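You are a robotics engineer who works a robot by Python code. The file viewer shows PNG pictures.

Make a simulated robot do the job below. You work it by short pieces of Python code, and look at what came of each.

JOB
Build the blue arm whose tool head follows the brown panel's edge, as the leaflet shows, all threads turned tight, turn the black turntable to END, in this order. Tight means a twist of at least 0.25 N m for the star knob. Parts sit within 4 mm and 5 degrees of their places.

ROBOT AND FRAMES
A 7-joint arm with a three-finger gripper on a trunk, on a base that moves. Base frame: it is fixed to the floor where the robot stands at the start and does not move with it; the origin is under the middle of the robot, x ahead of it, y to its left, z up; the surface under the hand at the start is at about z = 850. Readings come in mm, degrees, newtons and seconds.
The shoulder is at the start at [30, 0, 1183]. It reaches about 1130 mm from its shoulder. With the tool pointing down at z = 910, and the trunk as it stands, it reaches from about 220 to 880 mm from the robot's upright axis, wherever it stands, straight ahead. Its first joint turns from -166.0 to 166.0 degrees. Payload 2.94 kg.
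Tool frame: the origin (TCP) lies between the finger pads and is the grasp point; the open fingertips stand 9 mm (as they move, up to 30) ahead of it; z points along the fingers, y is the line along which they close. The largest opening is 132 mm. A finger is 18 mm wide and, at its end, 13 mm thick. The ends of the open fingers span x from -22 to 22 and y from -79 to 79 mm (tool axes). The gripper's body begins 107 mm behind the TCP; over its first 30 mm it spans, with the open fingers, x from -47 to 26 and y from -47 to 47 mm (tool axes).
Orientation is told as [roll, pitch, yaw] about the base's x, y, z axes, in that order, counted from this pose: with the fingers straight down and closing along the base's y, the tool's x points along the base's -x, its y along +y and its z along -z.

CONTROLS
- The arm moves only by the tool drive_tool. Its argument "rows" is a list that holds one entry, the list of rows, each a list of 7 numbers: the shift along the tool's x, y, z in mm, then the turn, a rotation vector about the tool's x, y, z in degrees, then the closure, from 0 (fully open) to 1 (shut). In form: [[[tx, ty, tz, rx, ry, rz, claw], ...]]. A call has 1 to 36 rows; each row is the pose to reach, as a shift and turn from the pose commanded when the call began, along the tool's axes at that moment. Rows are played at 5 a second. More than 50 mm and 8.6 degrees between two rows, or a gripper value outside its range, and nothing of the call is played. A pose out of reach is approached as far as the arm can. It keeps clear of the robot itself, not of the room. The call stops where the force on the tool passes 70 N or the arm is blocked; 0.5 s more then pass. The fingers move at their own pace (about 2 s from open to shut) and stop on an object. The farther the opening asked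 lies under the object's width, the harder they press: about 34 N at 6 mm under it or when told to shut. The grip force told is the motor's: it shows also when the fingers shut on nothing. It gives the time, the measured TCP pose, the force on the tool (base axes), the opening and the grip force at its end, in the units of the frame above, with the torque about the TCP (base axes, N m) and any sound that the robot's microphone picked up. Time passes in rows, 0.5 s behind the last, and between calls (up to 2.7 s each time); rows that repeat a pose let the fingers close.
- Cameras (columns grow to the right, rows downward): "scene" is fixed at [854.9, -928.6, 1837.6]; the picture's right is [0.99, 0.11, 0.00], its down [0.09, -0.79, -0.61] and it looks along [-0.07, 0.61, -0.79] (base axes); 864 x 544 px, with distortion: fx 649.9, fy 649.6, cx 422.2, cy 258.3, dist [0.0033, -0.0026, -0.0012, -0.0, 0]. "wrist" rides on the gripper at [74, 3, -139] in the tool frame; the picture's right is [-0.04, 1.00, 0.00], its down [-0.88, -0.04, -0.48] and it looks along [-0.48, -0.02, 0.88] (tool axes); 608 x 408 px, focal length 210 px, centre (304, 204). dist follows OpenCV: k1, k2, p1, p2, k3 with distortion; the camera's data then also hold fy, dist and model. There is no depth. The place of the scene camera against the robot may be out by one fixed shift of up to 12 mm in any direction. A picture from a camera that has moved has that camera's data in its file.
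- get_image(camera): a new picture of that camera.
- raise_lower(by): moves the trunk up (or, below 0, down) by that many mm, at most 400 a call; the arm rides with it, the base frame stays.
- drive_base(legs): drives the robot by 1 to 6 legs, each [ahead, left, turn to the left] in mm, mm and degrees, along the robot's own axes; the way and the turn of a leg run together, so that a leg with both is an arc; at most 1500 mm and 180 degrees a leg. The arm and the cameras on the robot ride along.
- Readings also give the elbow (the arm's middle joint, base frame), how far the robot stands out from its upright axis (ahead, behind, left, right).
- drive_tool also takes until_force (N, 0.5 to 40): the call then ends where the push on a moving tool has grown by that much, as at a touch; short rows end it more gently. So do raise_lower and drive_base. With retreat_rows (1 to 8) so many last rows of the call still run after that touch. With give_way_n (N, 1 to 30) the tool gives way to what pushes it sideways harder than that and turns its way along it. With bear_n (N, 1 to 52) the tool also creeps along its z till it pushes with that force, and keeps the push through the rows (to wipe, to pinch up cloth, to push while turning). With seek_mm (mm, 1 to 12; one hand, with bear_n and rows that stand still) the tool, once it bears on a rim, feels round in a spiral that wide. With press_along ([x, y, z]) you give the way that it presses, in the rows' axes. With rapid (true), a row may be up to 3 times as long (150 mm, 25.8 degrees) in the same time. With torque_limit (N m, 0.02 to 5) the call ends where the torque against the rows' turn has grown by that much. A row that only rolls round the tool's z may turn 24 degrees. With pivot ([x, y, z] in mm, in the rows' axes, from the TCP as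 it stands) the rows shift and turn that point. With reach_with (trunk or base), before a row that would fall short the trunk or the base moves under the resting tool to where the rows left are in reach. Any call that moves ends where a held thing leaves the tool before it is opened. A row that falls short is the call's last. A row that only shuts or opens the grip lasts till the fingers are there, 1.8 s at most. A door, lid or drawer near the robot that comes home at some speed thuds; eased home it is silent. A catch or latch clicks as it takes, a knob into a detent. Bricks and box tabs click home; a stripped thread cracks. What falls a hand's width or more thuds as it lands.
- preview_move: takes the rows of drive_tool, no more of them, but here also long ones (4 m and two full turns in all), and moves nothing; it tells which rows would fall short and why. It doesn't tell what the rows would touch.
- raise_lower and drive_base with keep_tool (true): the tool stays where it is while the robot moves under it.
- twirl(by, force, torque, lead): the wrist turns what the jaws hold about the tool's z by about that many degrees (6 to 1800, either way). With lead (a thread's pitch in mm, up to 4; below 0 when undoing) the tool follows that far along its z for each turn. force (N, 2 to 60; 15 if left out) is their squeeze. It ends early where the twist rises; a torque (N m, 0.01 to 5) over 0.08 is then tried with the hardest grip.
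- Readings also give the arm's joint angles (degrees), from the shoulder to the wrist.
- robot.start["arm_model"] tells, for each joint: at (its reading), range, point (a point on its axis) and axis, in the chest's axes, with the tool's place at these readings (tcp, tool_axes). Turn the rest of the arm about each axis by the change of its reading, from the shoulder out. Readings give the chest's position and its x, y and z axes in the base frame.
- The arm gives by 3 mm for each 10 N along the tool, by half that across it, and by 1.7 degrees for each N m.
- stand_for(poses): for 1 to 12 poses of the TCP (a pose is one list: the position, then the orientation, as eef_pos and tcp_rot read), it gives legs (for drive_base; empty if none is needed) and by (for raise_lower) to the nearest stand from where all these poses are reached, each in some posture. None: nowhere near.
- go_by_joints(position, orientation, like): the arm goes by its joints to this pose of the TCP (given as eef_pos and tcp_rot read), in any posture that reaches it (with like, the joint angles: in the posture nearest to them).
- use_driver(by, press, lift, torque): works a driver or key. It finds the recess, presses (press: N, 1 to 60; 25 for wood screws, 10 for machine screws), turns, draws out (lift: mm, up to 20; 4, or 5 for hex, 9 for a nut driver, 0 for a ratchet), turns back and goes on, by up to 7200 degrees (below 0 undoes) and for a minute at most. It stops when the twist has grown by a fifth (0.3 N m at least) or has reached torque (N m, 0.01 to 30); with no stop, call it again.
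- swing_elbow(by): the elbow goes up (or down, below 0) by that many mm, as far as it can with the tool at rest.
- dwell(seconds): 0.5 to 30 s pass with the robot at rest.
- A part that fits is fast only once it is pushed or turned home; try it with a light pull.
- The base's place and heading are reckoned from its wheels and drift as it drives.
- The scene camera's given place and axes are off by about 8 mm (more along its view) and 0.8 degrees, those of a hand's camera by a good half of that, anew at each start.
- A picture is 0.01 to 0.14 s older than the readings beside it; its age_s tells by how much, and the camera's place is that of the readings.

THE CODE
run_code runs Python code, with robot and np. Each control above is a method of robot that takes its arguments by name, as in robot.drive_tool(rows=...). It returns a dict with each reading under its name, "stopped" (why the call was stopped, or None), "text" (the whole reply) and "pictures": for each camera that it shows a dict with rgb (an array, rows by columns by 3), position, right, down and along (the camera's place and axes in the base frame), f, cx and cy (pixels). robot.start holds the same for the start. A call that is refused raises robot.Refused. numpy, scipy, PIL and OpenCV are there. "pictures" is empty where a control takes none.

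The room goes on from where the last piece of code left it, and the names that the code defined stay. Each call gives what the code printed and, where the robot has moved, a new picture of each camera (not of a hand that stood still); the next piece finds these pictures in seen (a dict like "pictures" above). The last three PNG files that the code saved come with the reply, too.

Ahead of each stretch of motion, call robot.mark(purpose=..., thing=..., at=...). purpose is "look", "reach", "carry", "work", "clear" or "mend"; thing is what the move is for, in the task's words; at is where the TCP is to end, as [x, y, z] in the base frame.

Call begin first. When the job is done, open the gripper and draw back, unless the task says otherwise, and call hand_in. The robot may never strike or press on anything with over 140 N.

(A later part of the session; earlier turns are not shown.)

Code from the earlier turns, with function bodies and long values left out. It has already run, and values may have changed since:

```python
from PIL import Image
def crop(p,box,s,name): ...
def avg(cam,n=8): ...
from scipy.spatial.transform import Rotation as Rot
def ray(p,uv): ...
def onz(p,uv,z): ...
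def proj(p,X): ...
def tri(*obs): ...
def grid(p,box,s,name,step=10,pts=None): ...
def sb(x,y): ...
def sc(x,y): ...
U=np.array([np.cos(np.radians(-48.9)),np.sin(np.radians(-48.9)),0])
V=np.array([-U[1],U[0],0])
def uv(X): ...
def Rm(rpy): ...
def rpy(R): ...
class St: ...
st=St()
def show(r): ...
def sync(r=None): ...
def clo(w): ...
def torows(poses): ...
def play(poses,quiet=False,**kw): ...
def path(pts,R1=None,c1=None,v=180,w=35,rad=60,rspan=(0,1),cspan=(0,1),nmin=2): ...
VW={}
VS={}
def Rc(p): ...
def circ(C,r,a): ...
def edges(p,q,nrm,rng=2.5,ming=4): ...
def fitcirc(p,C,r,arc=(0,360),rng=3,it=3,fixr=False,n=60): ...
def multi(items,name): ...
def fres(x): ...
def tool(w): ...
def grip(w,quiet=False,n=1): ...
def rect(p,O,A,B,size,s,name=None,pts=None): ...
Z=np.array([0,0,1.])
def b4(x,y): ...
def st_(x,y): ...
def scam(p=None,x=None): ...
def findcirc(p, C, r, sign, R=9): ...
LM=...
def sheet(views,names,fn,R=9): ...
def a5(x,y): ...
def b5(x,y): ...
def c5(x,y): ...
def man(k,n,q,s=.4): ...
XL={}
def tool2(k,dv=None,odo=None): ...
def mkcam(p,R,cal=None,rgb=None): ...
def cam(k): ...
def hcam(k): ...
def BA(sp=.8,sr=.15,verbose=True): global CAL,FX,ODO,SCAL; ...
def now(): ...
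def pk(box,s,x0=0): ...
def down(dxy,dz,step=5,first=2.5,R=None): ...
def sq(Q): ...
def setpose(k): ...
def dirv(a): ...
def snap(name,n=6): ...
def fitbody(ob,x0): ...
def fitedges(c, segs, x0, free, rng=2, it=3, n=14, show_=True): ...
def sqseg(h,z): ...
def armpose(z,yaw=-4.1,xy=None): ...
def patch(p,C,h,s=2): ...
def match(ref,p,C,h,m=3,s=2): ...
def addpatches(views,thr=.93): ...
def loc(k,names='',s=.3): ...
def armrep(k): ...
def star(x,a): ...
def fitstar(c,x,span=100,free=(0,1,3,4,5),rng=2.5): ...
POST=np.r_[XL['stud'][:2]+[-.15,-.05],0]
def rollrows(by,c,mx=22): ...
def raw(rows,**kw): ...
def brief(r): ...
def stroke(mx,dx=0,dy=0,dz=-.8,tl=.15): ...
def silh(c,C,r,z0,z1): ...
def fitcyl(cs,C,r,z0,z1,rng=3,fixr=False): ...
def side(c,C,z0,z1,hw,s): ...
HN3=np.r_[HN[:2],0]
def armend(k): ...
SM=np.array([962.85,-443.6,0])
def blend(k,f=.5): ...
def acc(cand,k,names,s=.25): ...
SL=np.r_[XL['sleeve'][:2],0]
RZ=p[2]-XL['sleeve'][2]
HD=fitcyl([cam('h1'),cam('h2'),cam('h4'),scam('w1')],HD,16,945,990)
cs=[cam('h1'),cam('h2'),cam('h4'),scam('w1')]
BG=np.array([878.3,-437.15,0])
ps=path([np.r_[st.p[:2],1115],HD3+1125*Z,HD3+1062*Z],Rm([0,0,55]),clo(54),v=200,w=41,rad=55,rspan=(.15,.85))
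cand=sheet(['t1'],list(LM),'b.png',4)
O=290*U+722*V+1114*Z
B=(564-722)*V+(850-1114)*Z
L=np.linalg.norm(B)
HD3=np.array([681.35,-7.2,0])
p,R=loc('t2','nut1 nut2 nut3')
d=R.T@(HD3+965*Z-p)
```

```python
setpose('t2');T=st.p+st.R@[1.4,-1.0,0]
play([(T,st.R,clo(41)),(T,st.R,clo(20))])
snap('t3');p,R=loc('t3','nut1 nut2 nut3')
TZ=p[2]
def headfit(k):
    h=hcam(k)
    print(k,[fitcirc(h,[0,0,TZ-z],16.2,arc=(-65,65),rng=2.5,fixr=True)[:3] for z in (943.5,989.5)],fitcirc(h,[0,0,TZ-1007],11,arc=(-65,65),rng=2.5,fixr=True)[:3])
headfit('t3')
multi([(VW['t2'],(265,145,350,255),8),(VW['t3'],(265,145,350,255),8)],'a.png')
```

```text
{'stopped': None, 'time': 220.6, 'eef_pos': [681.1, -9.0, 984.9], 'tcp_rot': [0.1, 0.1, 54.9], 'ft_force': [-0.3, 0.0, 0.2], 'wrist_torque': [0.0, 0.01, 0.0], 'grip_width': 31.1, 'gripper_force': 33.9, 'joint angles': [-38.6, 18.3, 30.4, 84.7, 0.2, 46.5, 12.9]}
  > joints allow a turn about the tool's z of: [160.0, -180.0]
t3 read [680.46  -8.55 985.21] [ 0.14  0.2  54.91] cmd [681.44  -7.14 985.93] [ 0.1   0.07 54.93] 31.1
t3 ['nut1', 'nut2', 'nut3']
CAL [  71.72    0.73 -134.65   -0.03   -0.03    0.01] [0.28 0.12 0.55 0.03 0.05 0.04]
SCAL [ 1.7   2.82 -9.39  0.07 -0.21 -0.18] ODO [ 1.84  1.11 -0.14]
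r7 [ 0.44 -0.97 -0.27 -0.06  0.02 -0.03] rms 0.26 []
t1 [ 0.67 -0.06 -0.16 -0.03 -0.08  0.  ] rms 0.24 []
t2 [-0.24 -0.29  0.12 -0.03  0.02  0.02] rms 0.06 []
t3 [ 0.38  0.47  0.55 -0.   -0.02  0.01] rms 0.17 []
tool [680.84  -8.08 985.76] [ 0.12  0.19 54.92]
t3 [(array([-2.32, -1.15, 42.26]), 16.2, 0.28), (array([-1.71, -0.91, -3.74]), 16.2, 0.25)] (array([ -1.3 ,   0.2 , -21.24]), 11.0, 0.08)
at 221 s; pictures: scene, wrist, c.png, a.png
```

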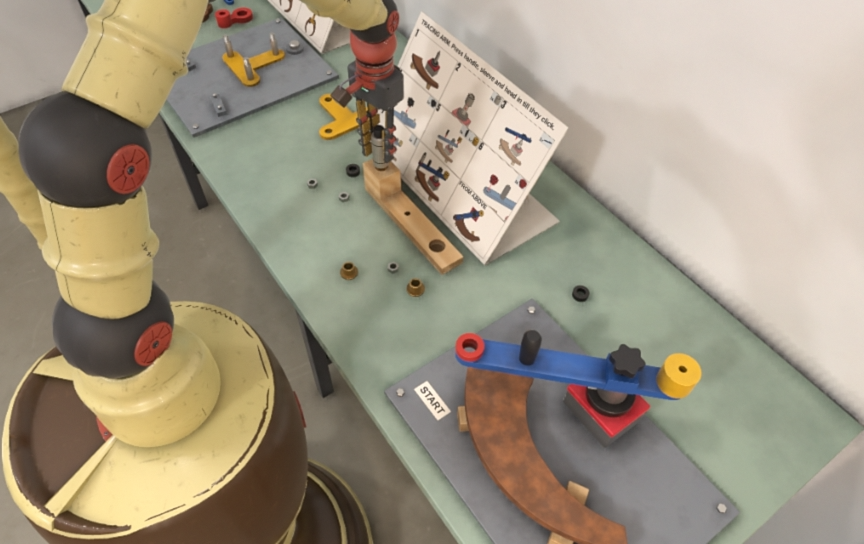

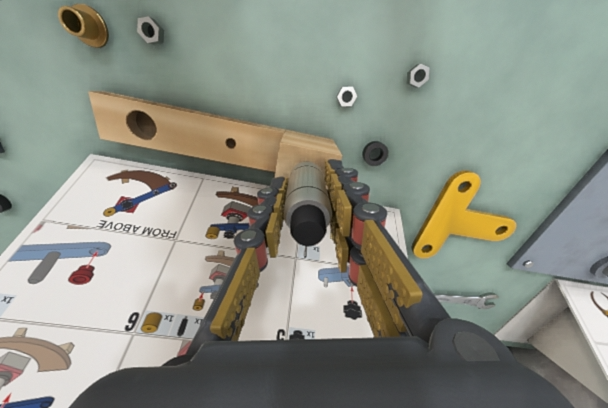

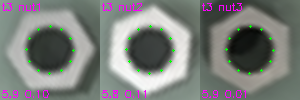

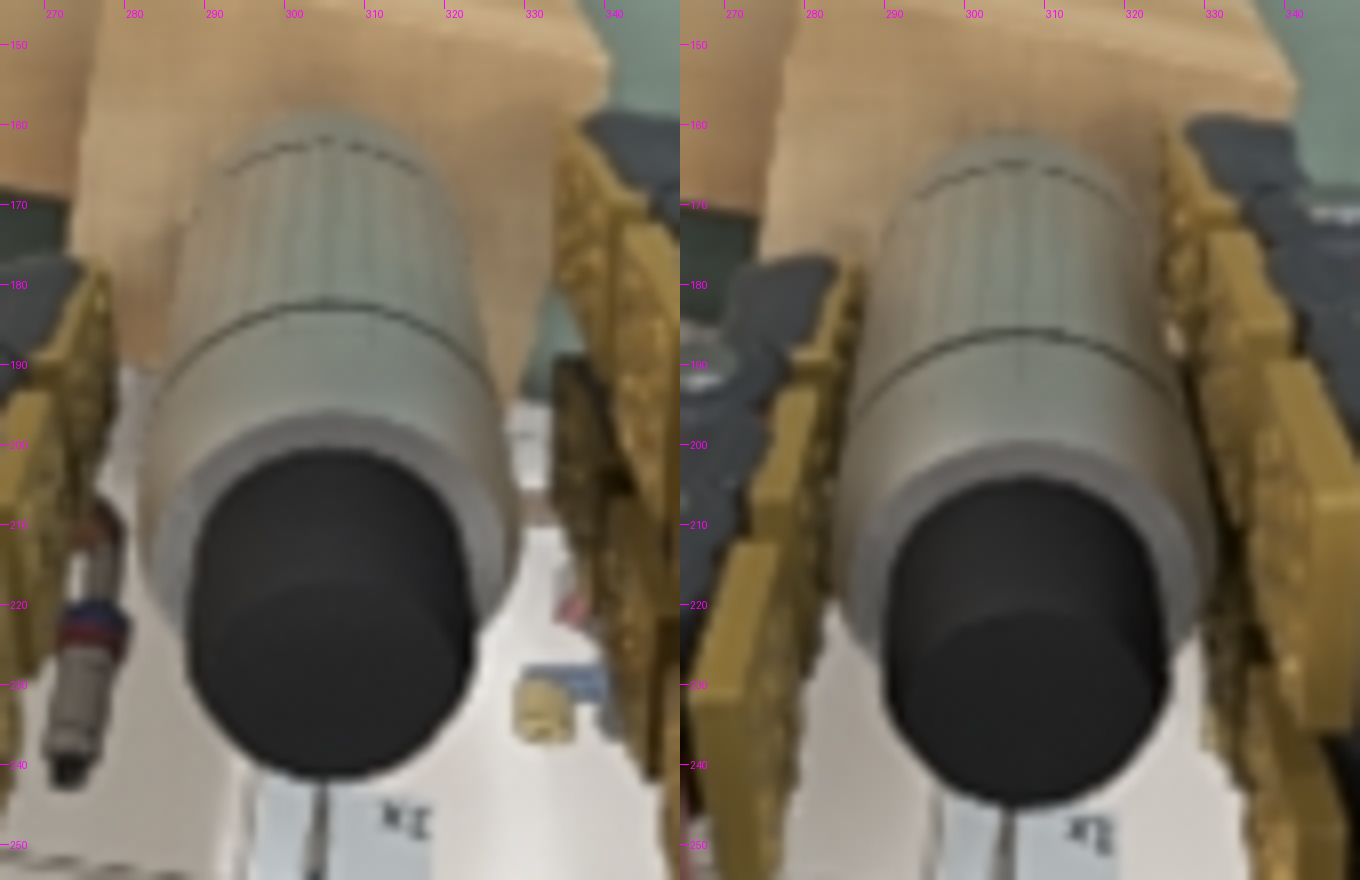

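```python
robot.mark(purpose='carry',thing='tool head',at=list(BG+1051*Z))
p0=st.p.copy();pre=[(p0+d*Z+min(1,d/10)*np.array([.3,.4,0]),st.R,st.c) for d in(1.5,5,11,20,32,46,62,80)];st.p=pre[-1][0]
R1=Rm([0,0,-4.3])
post=path([np.r_[st.p[:2],1190],BG+1215*Z,BG+1160*Z],R1,v=170,w=41,rad=55,rspan=(.12,.85))
post=[q for q in post if np.linalg.norm(q[0]-st.p)>14];st.p=p0
ps=pre+post+[post[-1]];print(len(ps))
print(robot.preview_move(rows=[torows(ps)])['text'])
play(ps)
snap('t4');p,R=loc('t4','scr1 bush2',.4);headfit('t4')
multi([(VW['t4'],(265,125,350,255),8),(VS['t4'],(430,260,520,380),9)],'a.png')
```

```text
31
every row is in reach
{'stopped': None, 'time': 227.7, 'eef_pos': [877.6, -438.3, 1159.1], 'tcp_rot': [-0.2, -0.2, -4.1], 'ft_force': [-0.2, -0.6, -3.9], 'wrist_torque': [0.0, 0.0, -0.01], 'grip_width': 31.1, 'gripper_force': 34.3, 'joint angles': [12.7, -10.8, 26.6, 105.1, -0.2, 58.9, 21.0]}
  > joints allow a turn about the tool's z of: [150.0, -190.0]
t4 read [ 877.38 -437.69 1159.58] [-0.17 -0.12 -4.12] cmd [ 878.3  -437.15 1160.  ] [-0.   0.  -4.3] 31.1
t4 ['p2', 'p4', 'p5', 'p6', 'p7', 'p8', 'end', 'start', 'scr1', 'bush2']
CAL [  71.71    0.73 -134.65   -0.03   -0.02    0.01] [0.28 0.12 0.55 0.03 0.05 0.04]
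SCAL [ 1.75  2.86 -9.38  0.07 -0.21 -0.18] ODO [ 1.85  1.11 -0.14]
t1 [ 0.67 -0.06 -0.16 -0.03 -0.08  0.  ] rms 0.24 []
t2 [-0.24 -0.29  0.12 -0.03  0.02  0.02] rms 0.06 []
t3 [ 0.38  0.48  0.55  0.   -0.02  0.01] rms 0.17 []
t4 [-0.23 -0.18 -0.18 -0.02  0.03 -0.  ] rms 0.16 []
tool [ 877.15 -437.87 1159.4 ] [-0.19 -0.09 -4.12]
t4 [(array([ 1.21,  0.02, 42.26]), 16.2, 0.13), (array([-1.92, -0.95, -3.74]), 16.2, 0.22)] (array([  1.23,  -1.5 , -21.24]), 11.0, 0.17)
at 228 s; pictures: scene, wrist, c.png, a.png
```

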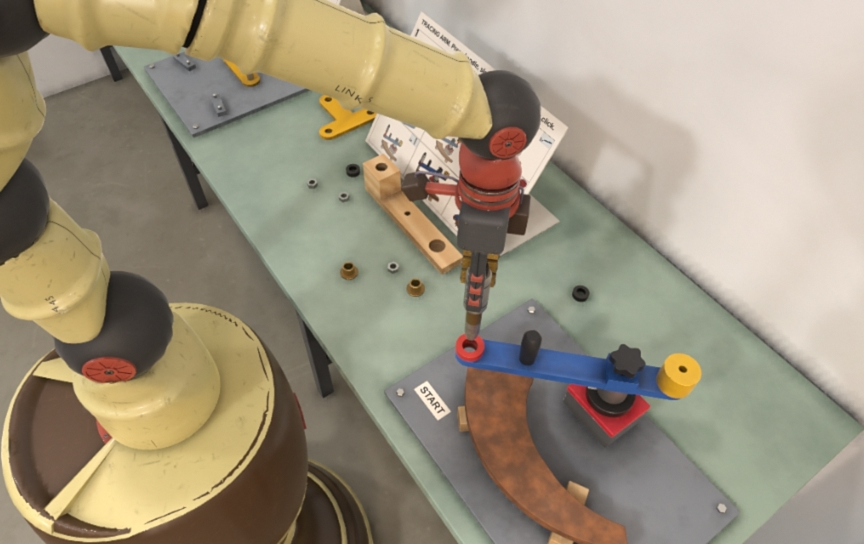

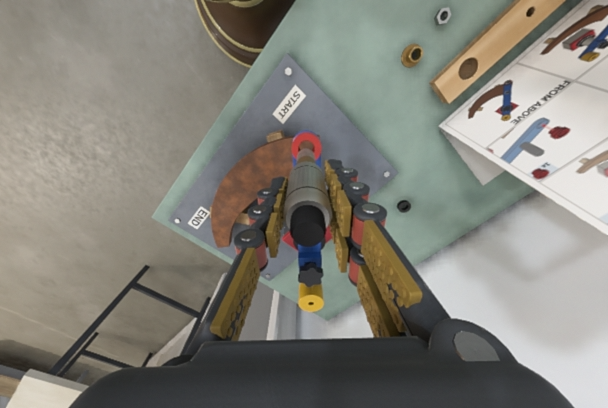

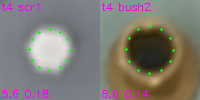

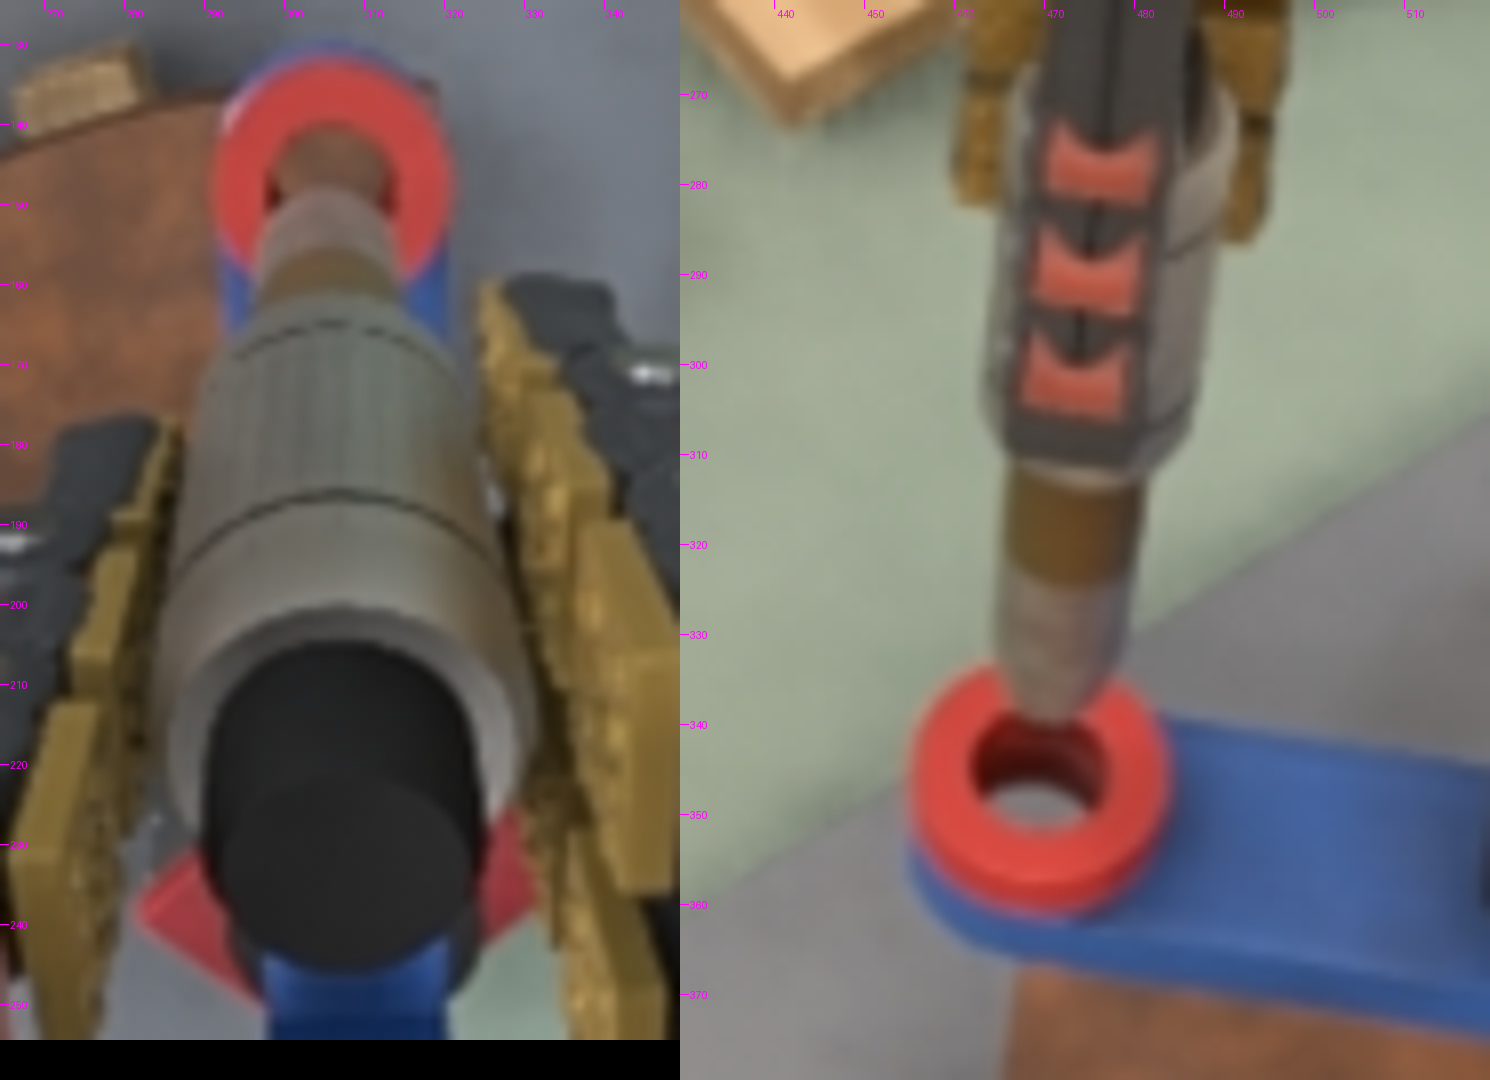

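```python
cs=[cam('t4'),scam('t4')]
A1=fitcyl(cs,p,11,1048,1068,rng=2);A2=fitcyl(cs,p,11,1074,1090,rng=2);A3=fitcyl(cs,p,16.1,1120,1150,rng=2);A4=fitcyl(cs,p,16.1,1158,1172,rng=2)
print([ (p+R@[0,0,p[2]-z])[:2] for z in(1058,1082,1135,1165)])
print(fitcirc(cs[0],BG+998.5*Z,20.8,arc=(60,290),rng=1.5)[:3],fitcirc(scam('t2'),BG+998.5*Z,11.3,rng=1.5)[:3])
Image.fromarray(np.hstack([side(c,A2,980,1200,32,5) for c in cs])).save('a.png')
```

```text
cyl [ 878.47 -438.07   10.41] res 0.13 [16, 16, 16, 16]
cyl [ 878.4  -438.14   10.75] res 0.10 [11, 14, 16, 16]
cyl [ 878.28 -437.67   16.32] res 0.35 [16, 16, 16, 16]
cyl [ 878.57 -437.89   16.06] res 0.11 [16, 16, 16, 16]
[array([ 877.27, -438.22]), array([ 877.24, -438.14]), array([ 877.18, -437.96]), array([ 877.14, -437.85])]
(array([ 877.33, -437.38,  998.5 ]), 21.1, 0.2) (array([ 878.06, -437.54,  998.5 ]), 11.28, 0.18)
at 228 s; pictures: a.png
```

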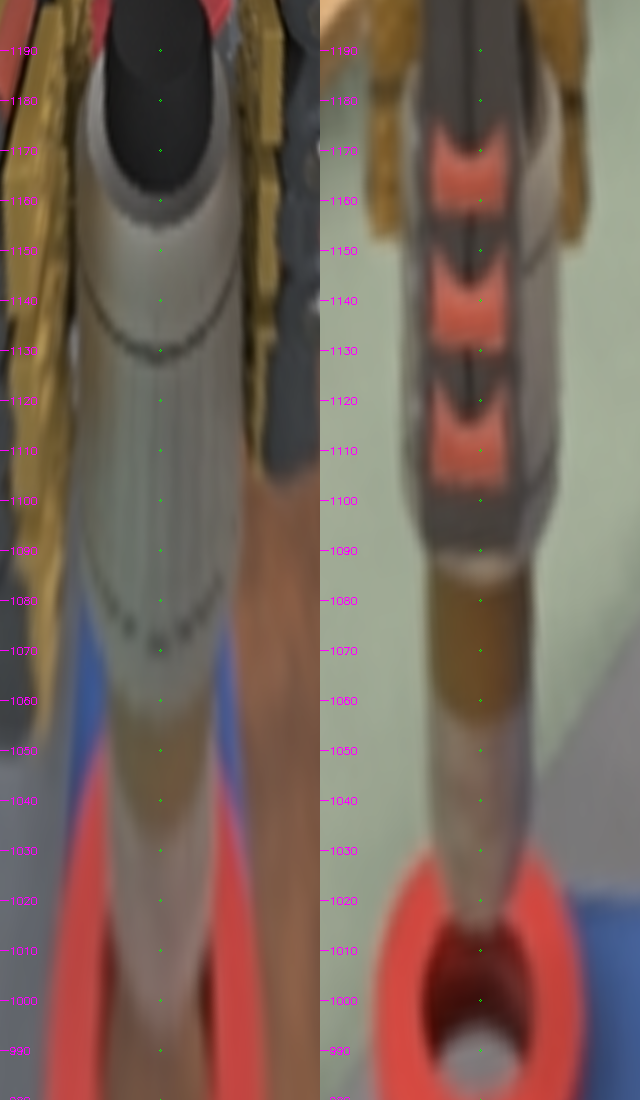

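```python
TH=np.array([-1.15,.1,95.]);BG=np.array([878.1,-437.3,0])
blend('t4',.5);R1=Rm([-.05,-.05,-4.2]);T=BG-R1@TH;T[2]=1124
play(path([T+18*Z,T],R1,v=60))
snap('t5');p,R=loc('t5','scr1 bush2',.4);print(p+R@TH)
cs=[cam('t5'),scam('t5')];A2=fitcyl(cs,p,11,p[2]-85,p[2]-70,rng=2);A4=fitcyl(cs,p,16.1,p[2]-2,p[2]+12,rng=2)
```

```text
{'stopped': None, 'time': 228.8, 'eef_pos': [876.8, -439.3, 1123.9], 'tcp_rot': [-0.2, -0.2, -4.1], 'ft_force': [0.7, -0.4, -3.1], 'wrist_torque': [0.01, 0.02, 0.0], 'grip_width': 31.1, 'gripper_force': 34.3, 'joint angles': [12.8, -9.8, 28.9, 106.4, -0.1, 54.2, 20.9]}
  > joints allow a turn about the tool's z of: [150.0, -190.0]
t5 read [ 877.96 -438.48 1124.52] [-0.16 -0.15 -4.13] cmd [ 876.87 -437.23 1124.  ] [-0.05 -0.05 -4.2 ] 31.1
t5 ['p2', 'p4', 'p5', 'p6', 'p7', 'p8', 'end', 'start', 'scr1', 'bush2']
CAL [  71.68    0.73 -134.65   -0.03   -0.02    0.01] [0.28 0.12 0.55 0.03 0.05 0.04]
SCAL [ 1.87  2.91 -9.37  0.06 -0.2  -0.18] ODO [ 1.86  1.1  -0.14]
t2 [-0.24 -0.29  0.12 -0.03  0.02  0.02] rms 0.06 []
t3 [ 0.38  0.48  0.55  0.   -0.02  0.01] rms 0.17 []
t4 [-0.2  -0.19 -0.16 -0.02  0.03 -0.  ] rms 0.16 []
t5 [-0.56 -0.04 -0.49  0.    0.09  0.  ] rms 0.16 []
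tool [ 877.4  -438.52 1124.03] [-0.16 -0.06 -4.13]
[ 878.63 -438.77 1029.03]
cyl [ 878.59 -438.94   10.63] res 0.08 [10, 7, 16, 16]
cyl [ 878.84 -438.56   16.08] res 0.12 [16, 16, 14, 16]
at 229 s; pictures: scene, wrist, c.png
```

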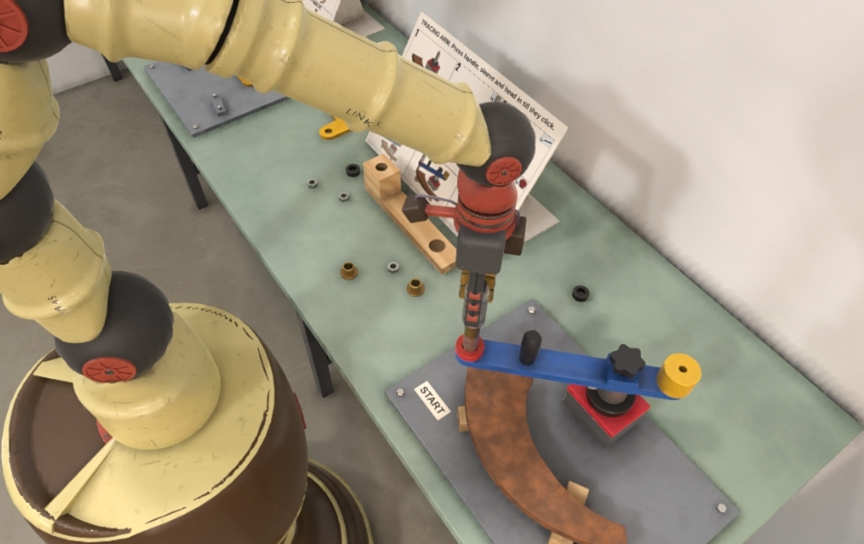

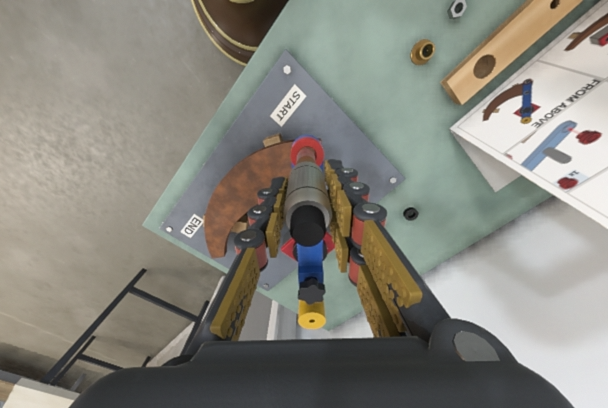

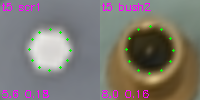

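```python
setpose('t5')
r=play(down((-.45,1.15),72,step=4,first=2.5,R=Rm([-.03,-.03,-4.13])),until_force=6)
snap('t6');p,R=loc('t6','scr1 bush2',.4);print(p+R@TH,'shoulder',p[2]-52.8)
multi([(VW['t6'],(265,125,350,255),8),(VS['t6'],(430,280,520,400),9)],'a.png')
```

```text
{'stopped': None, 'time': 233.5, 'eef_pos': [875.7, -437.2, 1050.8], 'tcp_rot': [0.2, 0.0, -4.1], 'ft_force': [0.3, -1.0, -1.6], 'wrist_torque': [-0.07, -0.01, 0.0], 'grip_width': 31.1, 'gripper_force': 33.7, 'joint angles': [12.7, -6.6, 33.7, 108.0, 0.4, 44.6, 20.6]}
  > joints allow a turn about the tool's z of: [150.0, -190.0]
t6 read [ 876.32 -436.73 1051.25] [ 0.23 -0.   -4.15] cmd [ 876.95 -437.37 1052.03] [-0.03 -0.03 -4.13] 31.1
t6 ['p4', 'p5', 'p6', 'p7', 'p8', 'end', 'start', 'scr1', 'bush2']
CAL [  71.68    0.73 -134.64   -0.03   -0.02    0.01] [0.28 0.12 0.55 0.03 0.05 0.04]
SCAL [ 1.84  2.93 -9.35  0.06 -0.2  -0.18] ODO [ 1.86  1.1  -0.14]
t3 [ 0.38  0.48  0.54  0.   -0.02  0.01] rms 0.17 []
t4 [-0.21 -0.17 -0.16 -0.02  0.03 -0.  ] rms 0.16 []
t5 [-0.57 -0.02 -0.5   0.    0.09  0.  ] rms 0.16 []
t6 [ 0.2  -0.19  0.16  0.03  0.01 -0.  ] rms 0.21 []
tool [ 876.52 -436.92 1051.41] [ 0.26  0.01 -4.15]
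[ 877.69 -436.47  956.41] shoulder 998.6069979114764
at 233 s; pictures: scene, wrist, c.png, a.png
```

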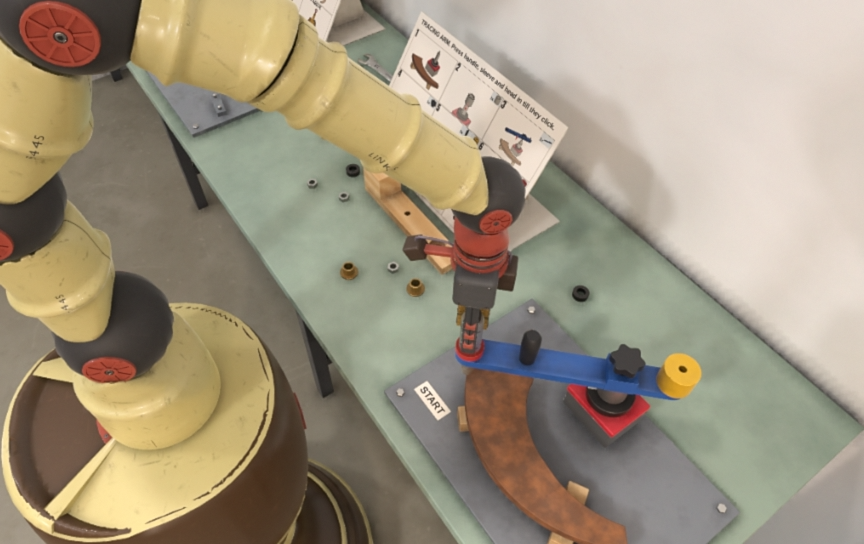

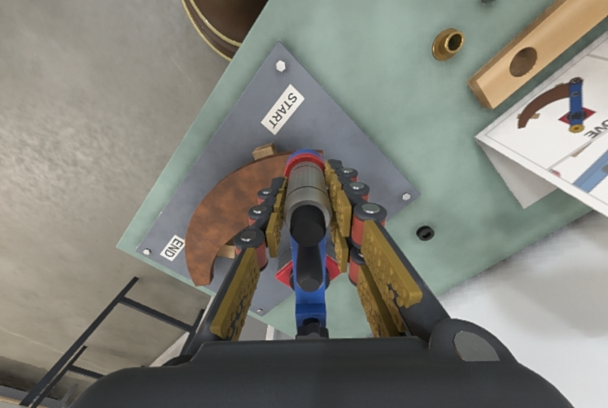

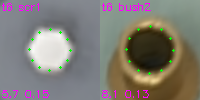

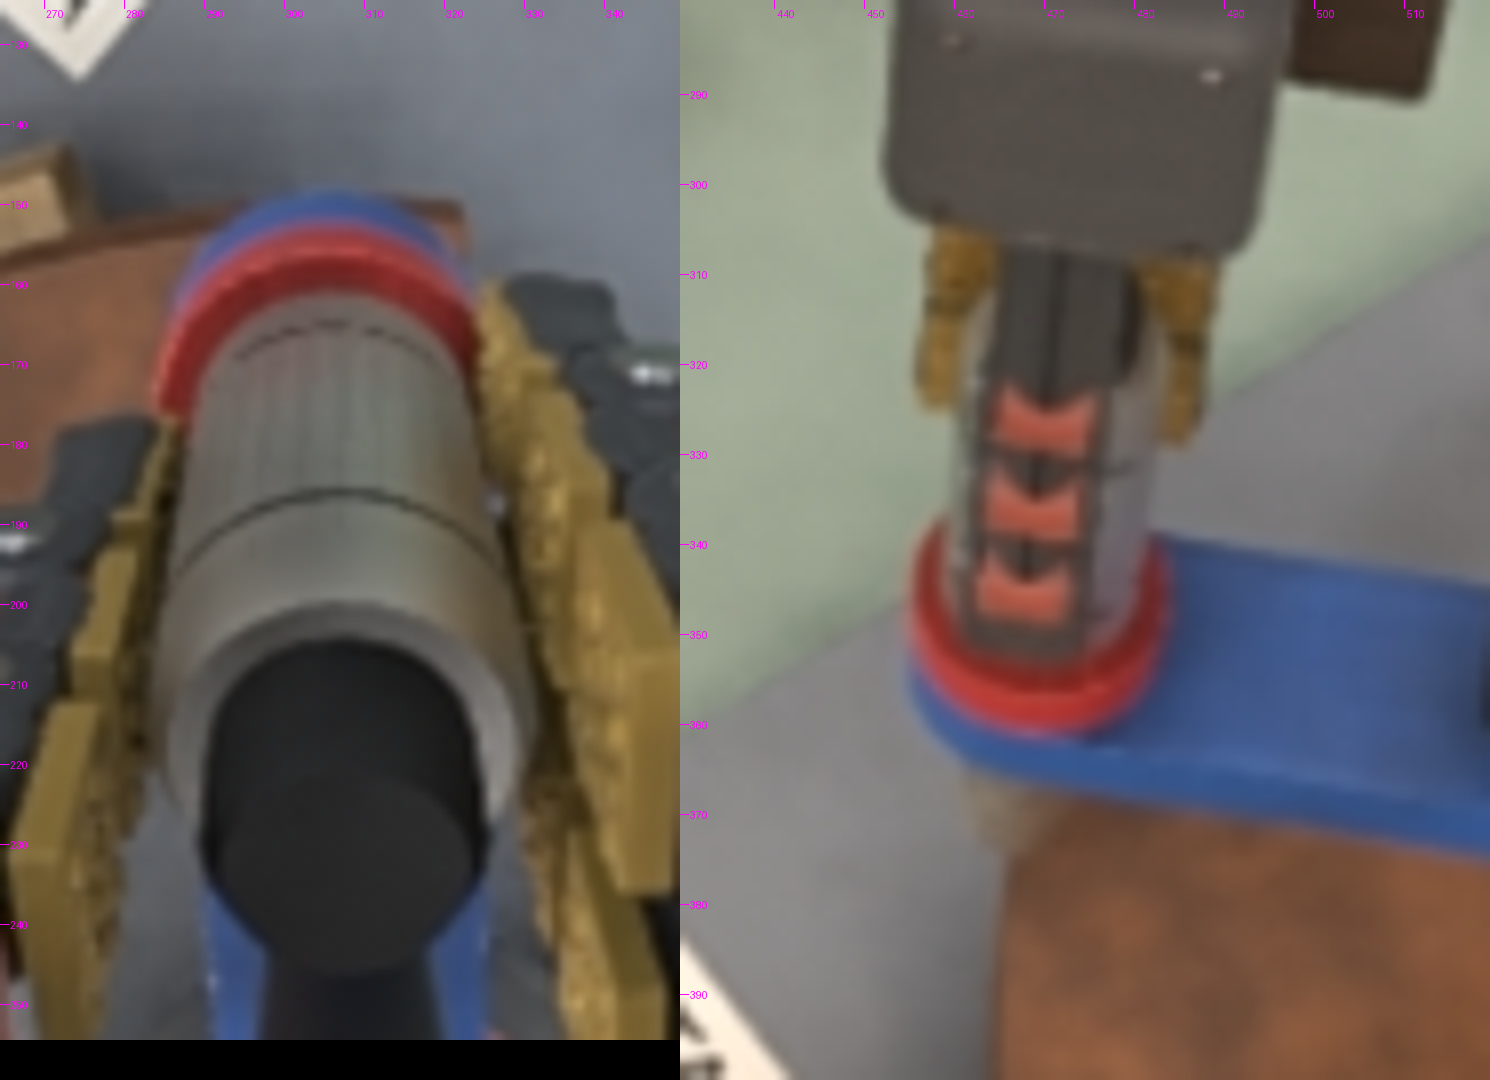

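```python
robot.mark(purpose='work',thing='tool head',at=list(BG+1050*Z))
ps=[(st.p-d*Z,st.R,st.c) for d in (1,2,3,4,5,6,7,7,7)]
r=play(ps,until_force=25)
```

```text
{'stopped': None, 'time': 235.4, 'eef_pos': [877.8, -438.3, 1050.8], 'tcp_rot': [0.2, 0.0, -4.1], 'ft_force': [-2.2, 0.3, 10.5], 'wrist_torque': [-0.14, 0.07, -0.05], 'grip_width': 31.1, 'gripper_force': 34.0, 'joint angles': [12.7, -6.1, 33.7, 107.6, 0.3, 44.6, 20.6]}
  > mean force: [-1.96, -0.63, 10.94]
  > joints allow a turn about the tool's z of: [150.0, -190.0]
  > heard: snap
at 235 s; pictures: scene, wrist
```

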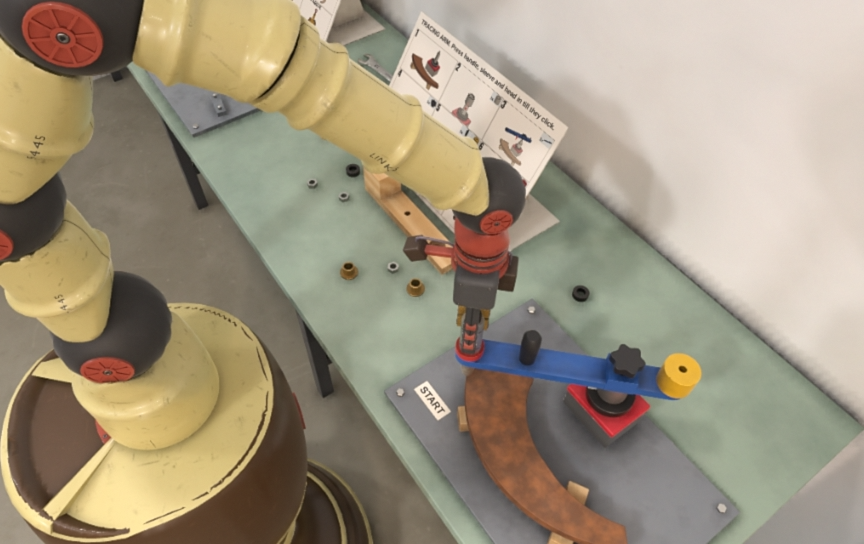

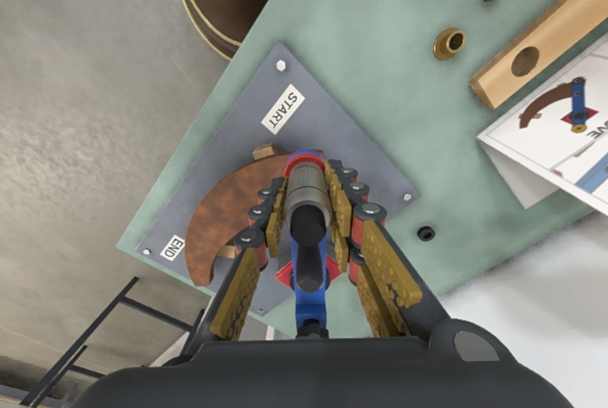

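```python
ps=[(st.p+d*Z,st.R,st.c) for d in (2.5,5,7,8,8,8)]
r=play(ps)
for n in('start','end','pan1','pan4','pan3'): d=XL[n]-POST;print(n,np.degrees(np.arctan2(d[1],d[0]))%360,np.hypot(*d[:2]))
im=rect(cam('s4'),POST-260*U+60*V+859*Z,U,-V,(520,340),2.6,'a.png',pts=np.array([POST+r*dirv(a)+859*Z for a in(175.7,265.7) for r in range(150,300,10)]))
```

```text
{'stopped': None, 'time': 236.9, 'eef_pos': [877.8, -438.6, 1050.9], 'tcp_rot': [0.1, 0.0, -4.1], 'ft_force': [2.3, -0.4, -6.9], 'wrist_torque': [-0.12, -0.06, 0.01], 'grip_width': 31.1, 'gripper_force': 34.4, 'joint angles': [12.8, -6.6, 33.7, 108.1, 0.3, 44.5, 20.6]}
  > mean force: [2.93, 0.55, -7.65]
  > joints allow a turn about the tool's z of: [150.0, -190.0]
start 182.22374140312255 270.1950100096713
end 262.5774949745834 282.0546191577256
pan1 169.30282921021143 220.01261428878925
pan4 272.8977902025662 220.3282907747564
pan3 272.9011446032416 190.51387361235842
at 237 s; pictures: scene, wrist, a.png
```

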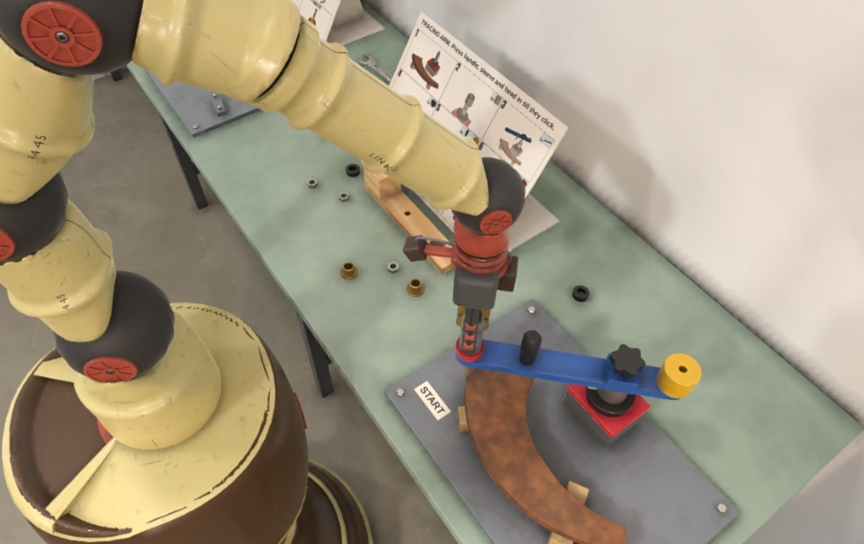

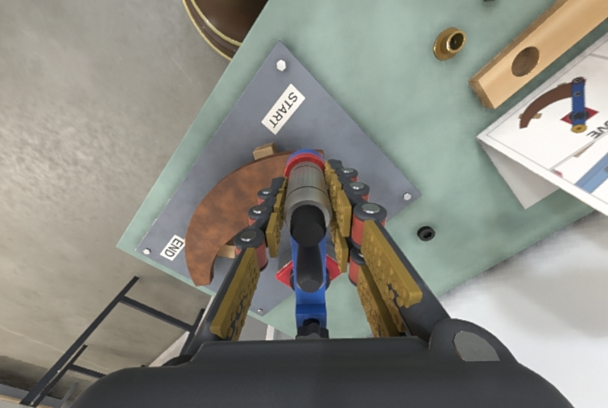

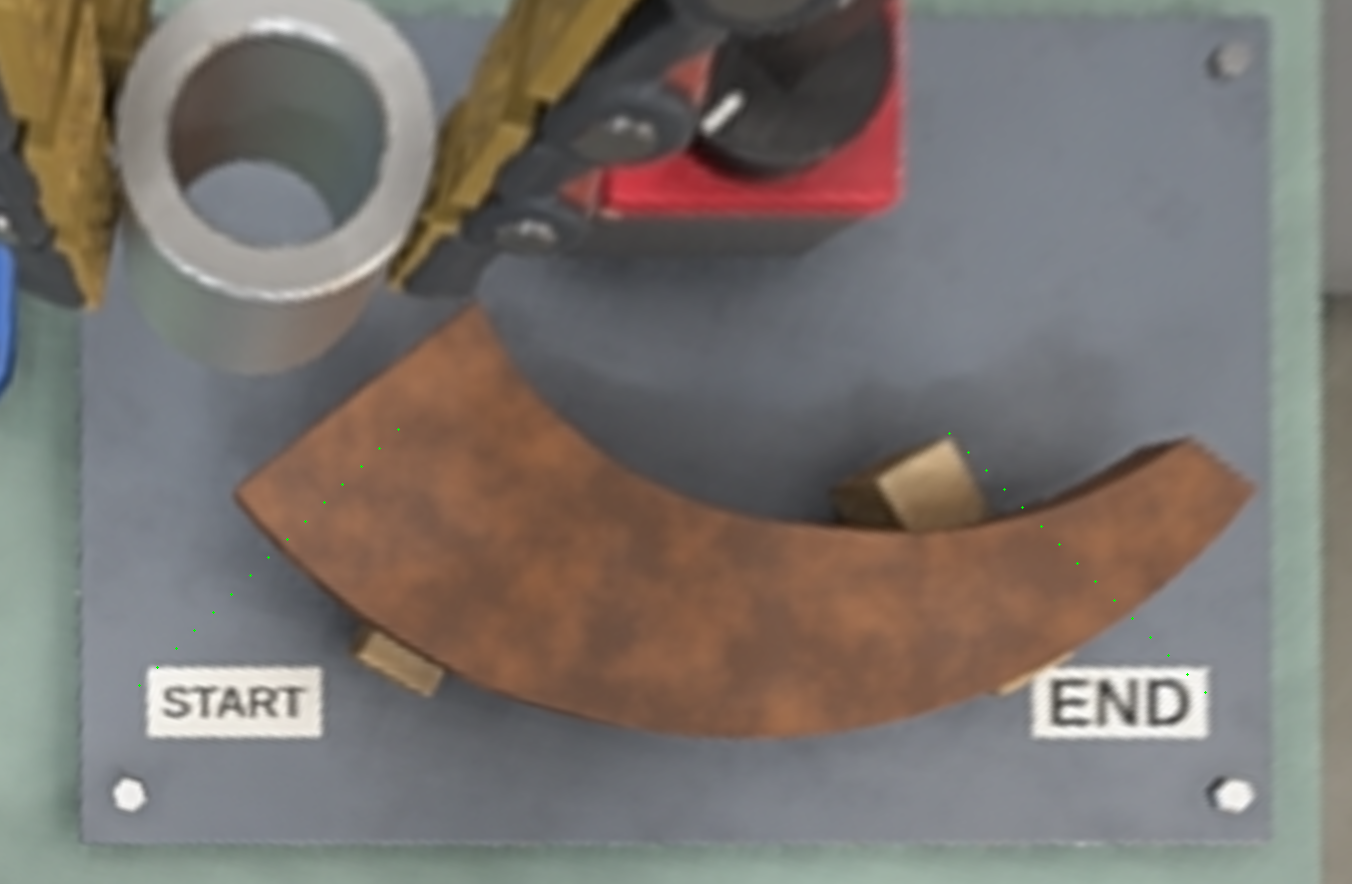

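```python
robot.mark(purpose='clear',thing='tool head',at=list(BG+1051*Z))
play([(st.p-2*Z,st.R,clo(54))],quiet=True)
robot.mark(purpose='reach',thing='handle',at=list(SM+1040*Z))
play(path([SM+1040*Z],Rm([0,0,-4.2]),v=110))
snap('e1');p,R=loc('e1','scr2 scr4',.4);d=R.T@(SM+1020*Z-p);print(d)
print(fitcirc(cam('e1'),SM+1052*Z,9,rng=2)[:3])
grid(VS['e1'],(430,280,720,450),5,'a.png')
```

```text
{'stopped': None, 'time': 239.3, 'eef_pos': [962.1, -446.1, 1040.6], 'tcp_rot': [0.2, -0.1, -4.6], 'ft_force': [0.4, 0.2, 0.3], 'wrist_torque': [-0.01, 0.0, 0.01], 'grip_width': 53.5, 'gripper_force': 0.1, 'joint angles': [16.2, 4.3, 32.0, 96.5, 0.3, 46.8, 17.6]}
  > joints allow a turn about the tool's z of: [150.0, -190.0]
e1 read [ 961.9  -445.67 1040.21] [ 0.18 -0.06 -4.64] cmd [ 962.85 -443.6  1040.  ] [ 0.   0.  -4.2] 53.5
e1 ['p1', 'p2', 'p3', 'p4', 'p5', 'p6', 'p7', 'p8', 'end', 'scr2', 'scr4']
CAL [  71.69    0.73 -134.66   -0.03   -0.02    0.01] [0.28 0.12 0.55 0.03 0.05 0.04]
SCAL [ 1.86  2.89 -9.33  0.06 -0.2  -0.18] ODO [ 1.86  1.1  -0.14]
t4 [-0.21 -0.19 -0.16 -0.03  0.03 -0.  ] rms 0.16 []
t5 [-0.57 -0.04 -0.5  -0.    0.09  0.  ] rms 0.16 []
t6 [ 0.21 -0.21  0.16  0.03  0.01 -0.  ] rms 0.20 []
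e1 [-0.29  0.89  0.01  0.01  0.    0.06] rms 0.73 []
tool [ 961.61 -444.78 1040.23] [ 0.19 -0.06 -4.58]
[-1.12  1.21 20.23]
(array([ 963.05, -443.77, 1052.  ]), 9.2, 0.19)
at 239 s; pictures: scene, wrist, c.png, a.png
```

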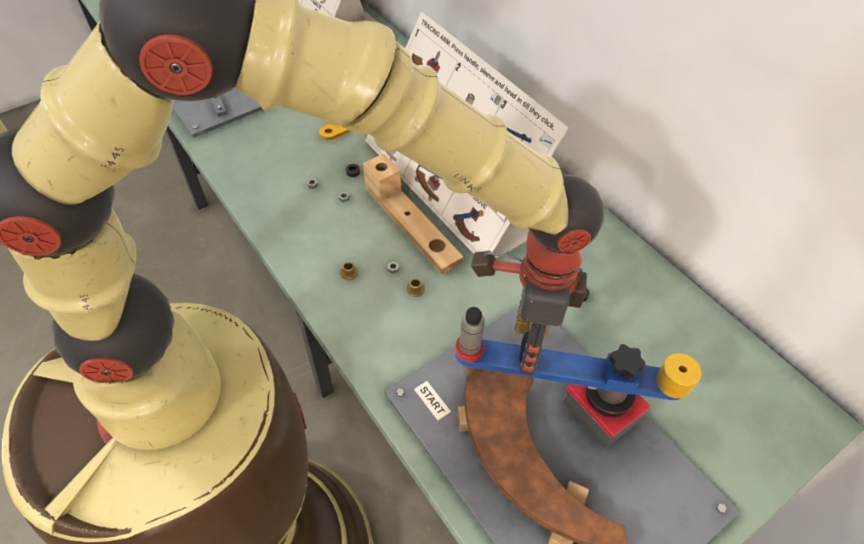

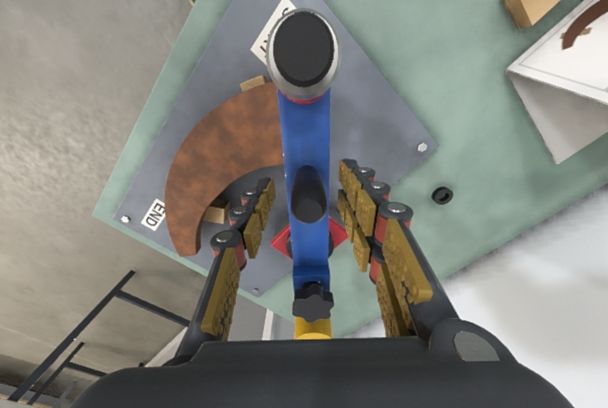

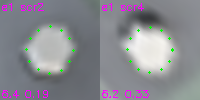

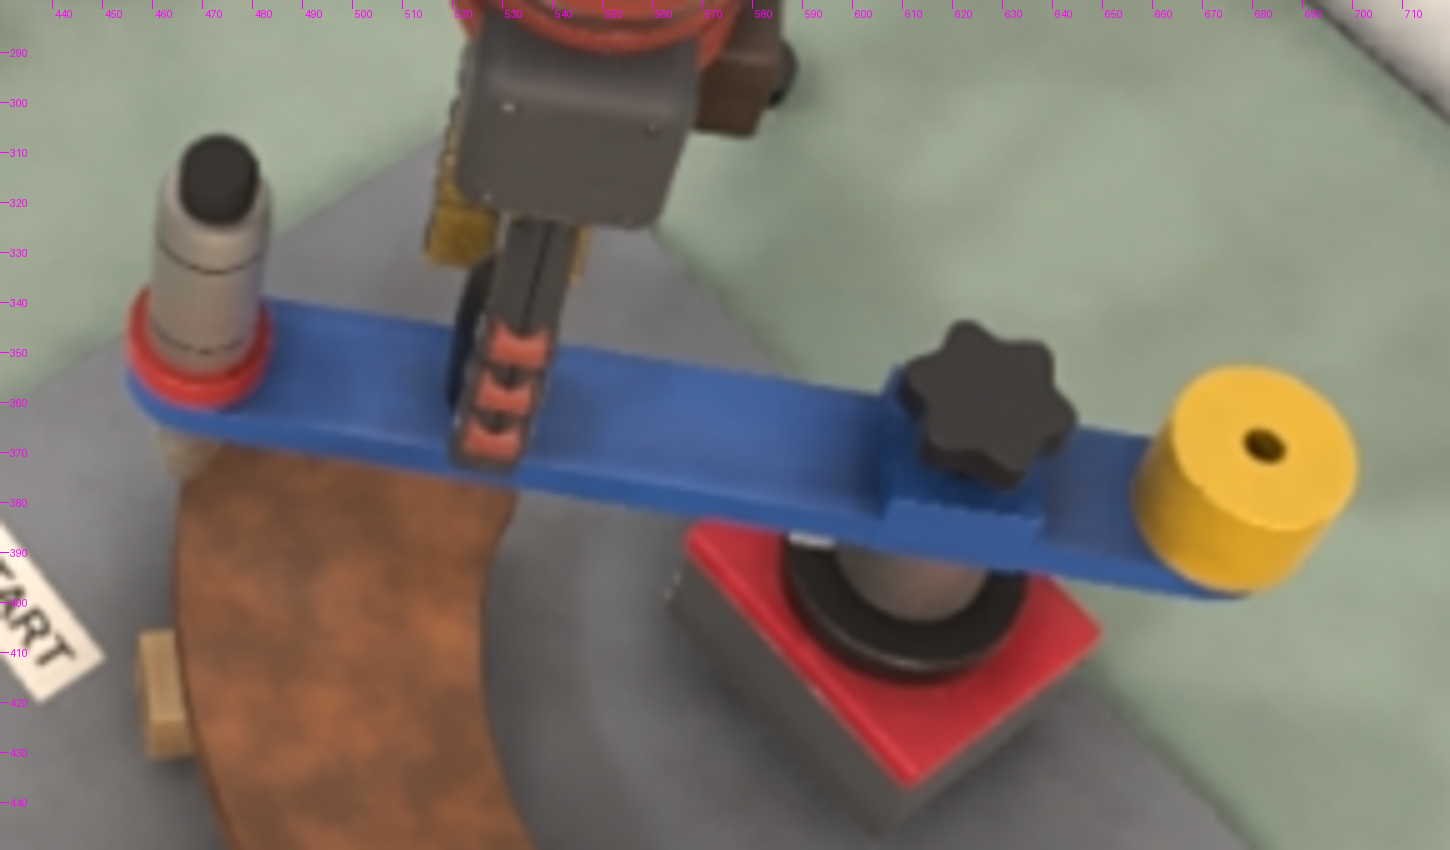

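```python
blend('e1',.75);T=SM+1039.7*Z;R1=Rm([0,0,-4.3])
play([(T,R1,clo(44)),(T,R1,clo(36)),(T,R1,clo(20))])
POST=np.array([1097.45,-453.75,0])
robot.mark(purpose='work',thing='black turntable',at=list(POST-135*dirv(86)+1040*Z))
def arcpose(a,p0,R0,dz=0):
    Q=Rot.from_euler('z',a,degrees=True).as_matrix();return (POST+Q@(p0-POST)+dz*Z,Q@R0,st.c)
pA,RA=st.p.copy(),st.R.copy()
w=np.r_[.3,.6,np.ones(32),.6,.3];aa=np.cumsum(w)/w.sum()*84
ps=[arcpose(a,pA,RA,-.5) for a in aa]
print(robot.preview_move(rows=[torows(ps)])['text'])
r=play(ps,until_force=14)
snap('e2');p,R=loc('e2');d=p-POST;print(np.degrees(np.arctan2(d[1],d[0]))%360,np.hypot(*d[:2]))
```

```text
{'stopped': None, 'time': 242.1, 'eef_pos': [963.0, -444.6, 1037.7], 'tcp_rot': [-0.1, 0.2, -4.0], 'ft_force': [-0.5, -3.8, 0.3], 'wrist_torque': [-0.04, -0.09, 0.0], 'grip_width': 25.8, 'gripper_force': 28.5, 'joint angles': [16.0, 4.7, 32.0, 96.2, -0.1, 47.0, 17.6]}
  > mean force: [-0.19, -1.25, 0.13]
  > joints allow a turn about the tool's z of: [150.0, -190.0]
every row is in reach
{'stopped': None, 'time': 250.7, 'eef_pos': [1073.1, -587.5, 1037.9], 'tcp_rot': [0.1, 0.1, 80.5], 'ft_force': [-3.4, -1.3, 1.5], 'wrist_torque': [-0.01, 0.02, 0.23], 'grip_width': 25.8, 'gripper_force': 28.3, 'joint angles': [31.5, 18.0, 27.4, 81.2, 0.1, 53.3, -82.6]}
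  > joints allow a turn about the tool's z of: [250.0, -90.0]
e2 read [1073.48 -587.   1038.22] [ 0.13  0.07 80.4 ] cmd [1073.29 -586.55 1039.2 ] [ 0.   0.  79.7] 25.8
e2 ['p0', 'p1', 'p2', 'p3', 'p4', 'p5', 'p6', 'p7', 'start']
CAL [  71.71    0.73 -134.66   -0.03   -0.02    0.01] [0.27 0.12 0.55 0.03 0.05 0.04]
SCAL [ 1.75  2.86 -9.34  0.06 -0.21 -0.19] ODO [ 1.86  1.11 -0.14]
t5 [-0.59 -0.04 -0.5  -0.    0.1  -0.  ] rms 0.16 []
t6 [ 0.18 -0.21  0.16  0.03  0.01 -0.  ] rms 0.20 []
e1 [-0.31  0.88  0.01  0.01  0.    0.06] rms 0.73 []
e2 [0.59 0.34 0.08 0.06 0.01 0.  ] rms 0.24 []
tool [1074.07 -586.67 1038.29] [ 0.14  0.01 80.4 ]
260.02317615687554 134.95656537084733
at 251 s; pictures: scene, wrist
```

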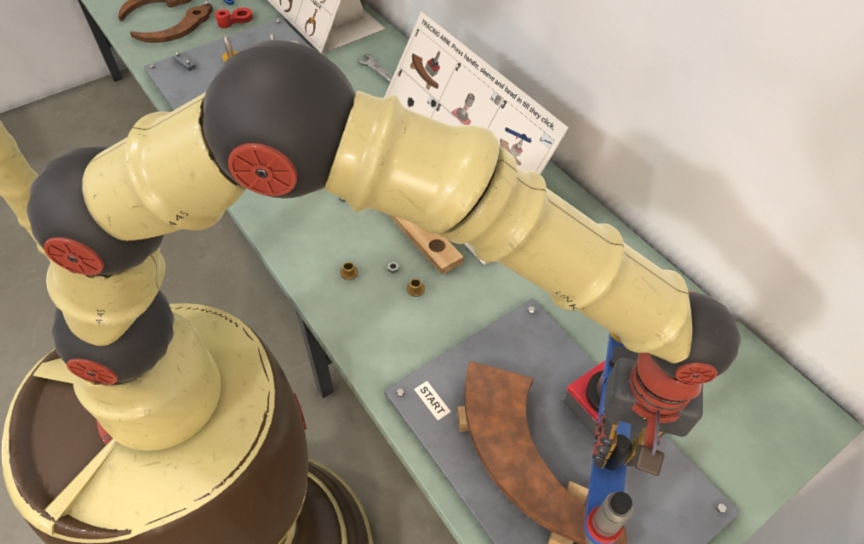

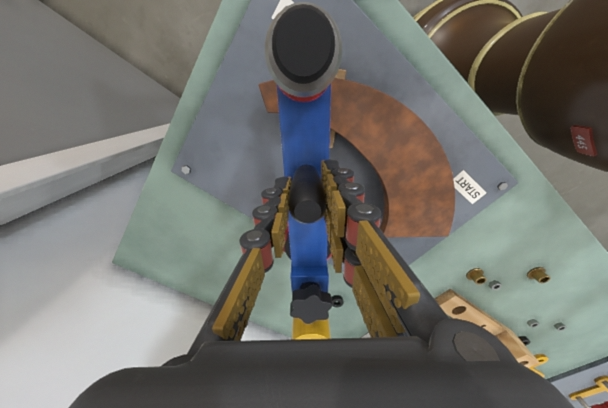

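```python
ps=[arcpose(a,pA,RA,-.5) for a in np.arange(84.6,93.1,.6)]
r=play(ps,until_force=7)
snap('e3');p,R=loc('e3');d=p-POST;print(np.degrees(np.arctan2(d[1],d[0]))%360,np.hypot(*d[:2]))
```

```text
{'stopped': "stopped in row 13: the force on the tool changed by as much as was asked; the commanded pose now lies on the row's line, as far along as the tool got", 'time': 253.9, 'eef_pos': [1088.0, -588.7, 1038.5], 'tcp_rot': [0.3, 0.1, 86.4], 'ft_force': [-3.0, -2.1, 0.5], 'wrist_torque': [-0.04, -0.07, -0.06], 'grip_width': 25.8, 'gripper_force': 28.3, 'joint angles': [31.6, 19.9, 26.7, 79.0, -0.1, 54.4, -88.6]}
  > joints allow a turn about the tool's z of: [260.0, -80.0]
  > stopped in row 13: the force on the tool changed by as much as was asked; the commanded pose now lies on the row's line, as far along as the tool got
e3 read [1087.65 -587.69 1038.75] [ 0.27  0.09 86.38] cmd [1088.  -588.7 1038.5] [ 0.3  0.1 86.4] 25.8
e3 ['p0', 'p1', 'p2', 'p3', 'p4', 'p5', 'p6', 'p7', 'p8', 'start']
CAL [  71.7     0.73 -134.67   -0.03   -0.02    0.01] [0.27 0.12 0.55 0.03 0.05 0.04]
SCAL [ 1.82  2.93 -9.31  0.06 -0.21 -0.18] ODO [ 1.87  1.11 -0.14]
t6 [ 0.2  -0.21  0.17  0.03  0.01 -0.01] rms 0.21 []
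e1 [-0.3   0.89  0.02  0.01  0.    0.05] rms 0.73 []
e2 [ 0.6   0.38  0.08  0.06  0.01 -0.  ] rms 0.23 []
e3 [-0.3  -0.47 -0.42 -0.04 -0.02  0.12] rms 0.25 []
tool [1087.35 -588.16 1038.32] [ 0.25  0.12 86.5 ]
265.7010515706922 134.79188735202337
at 254 s; pictures: scene, wrist
```

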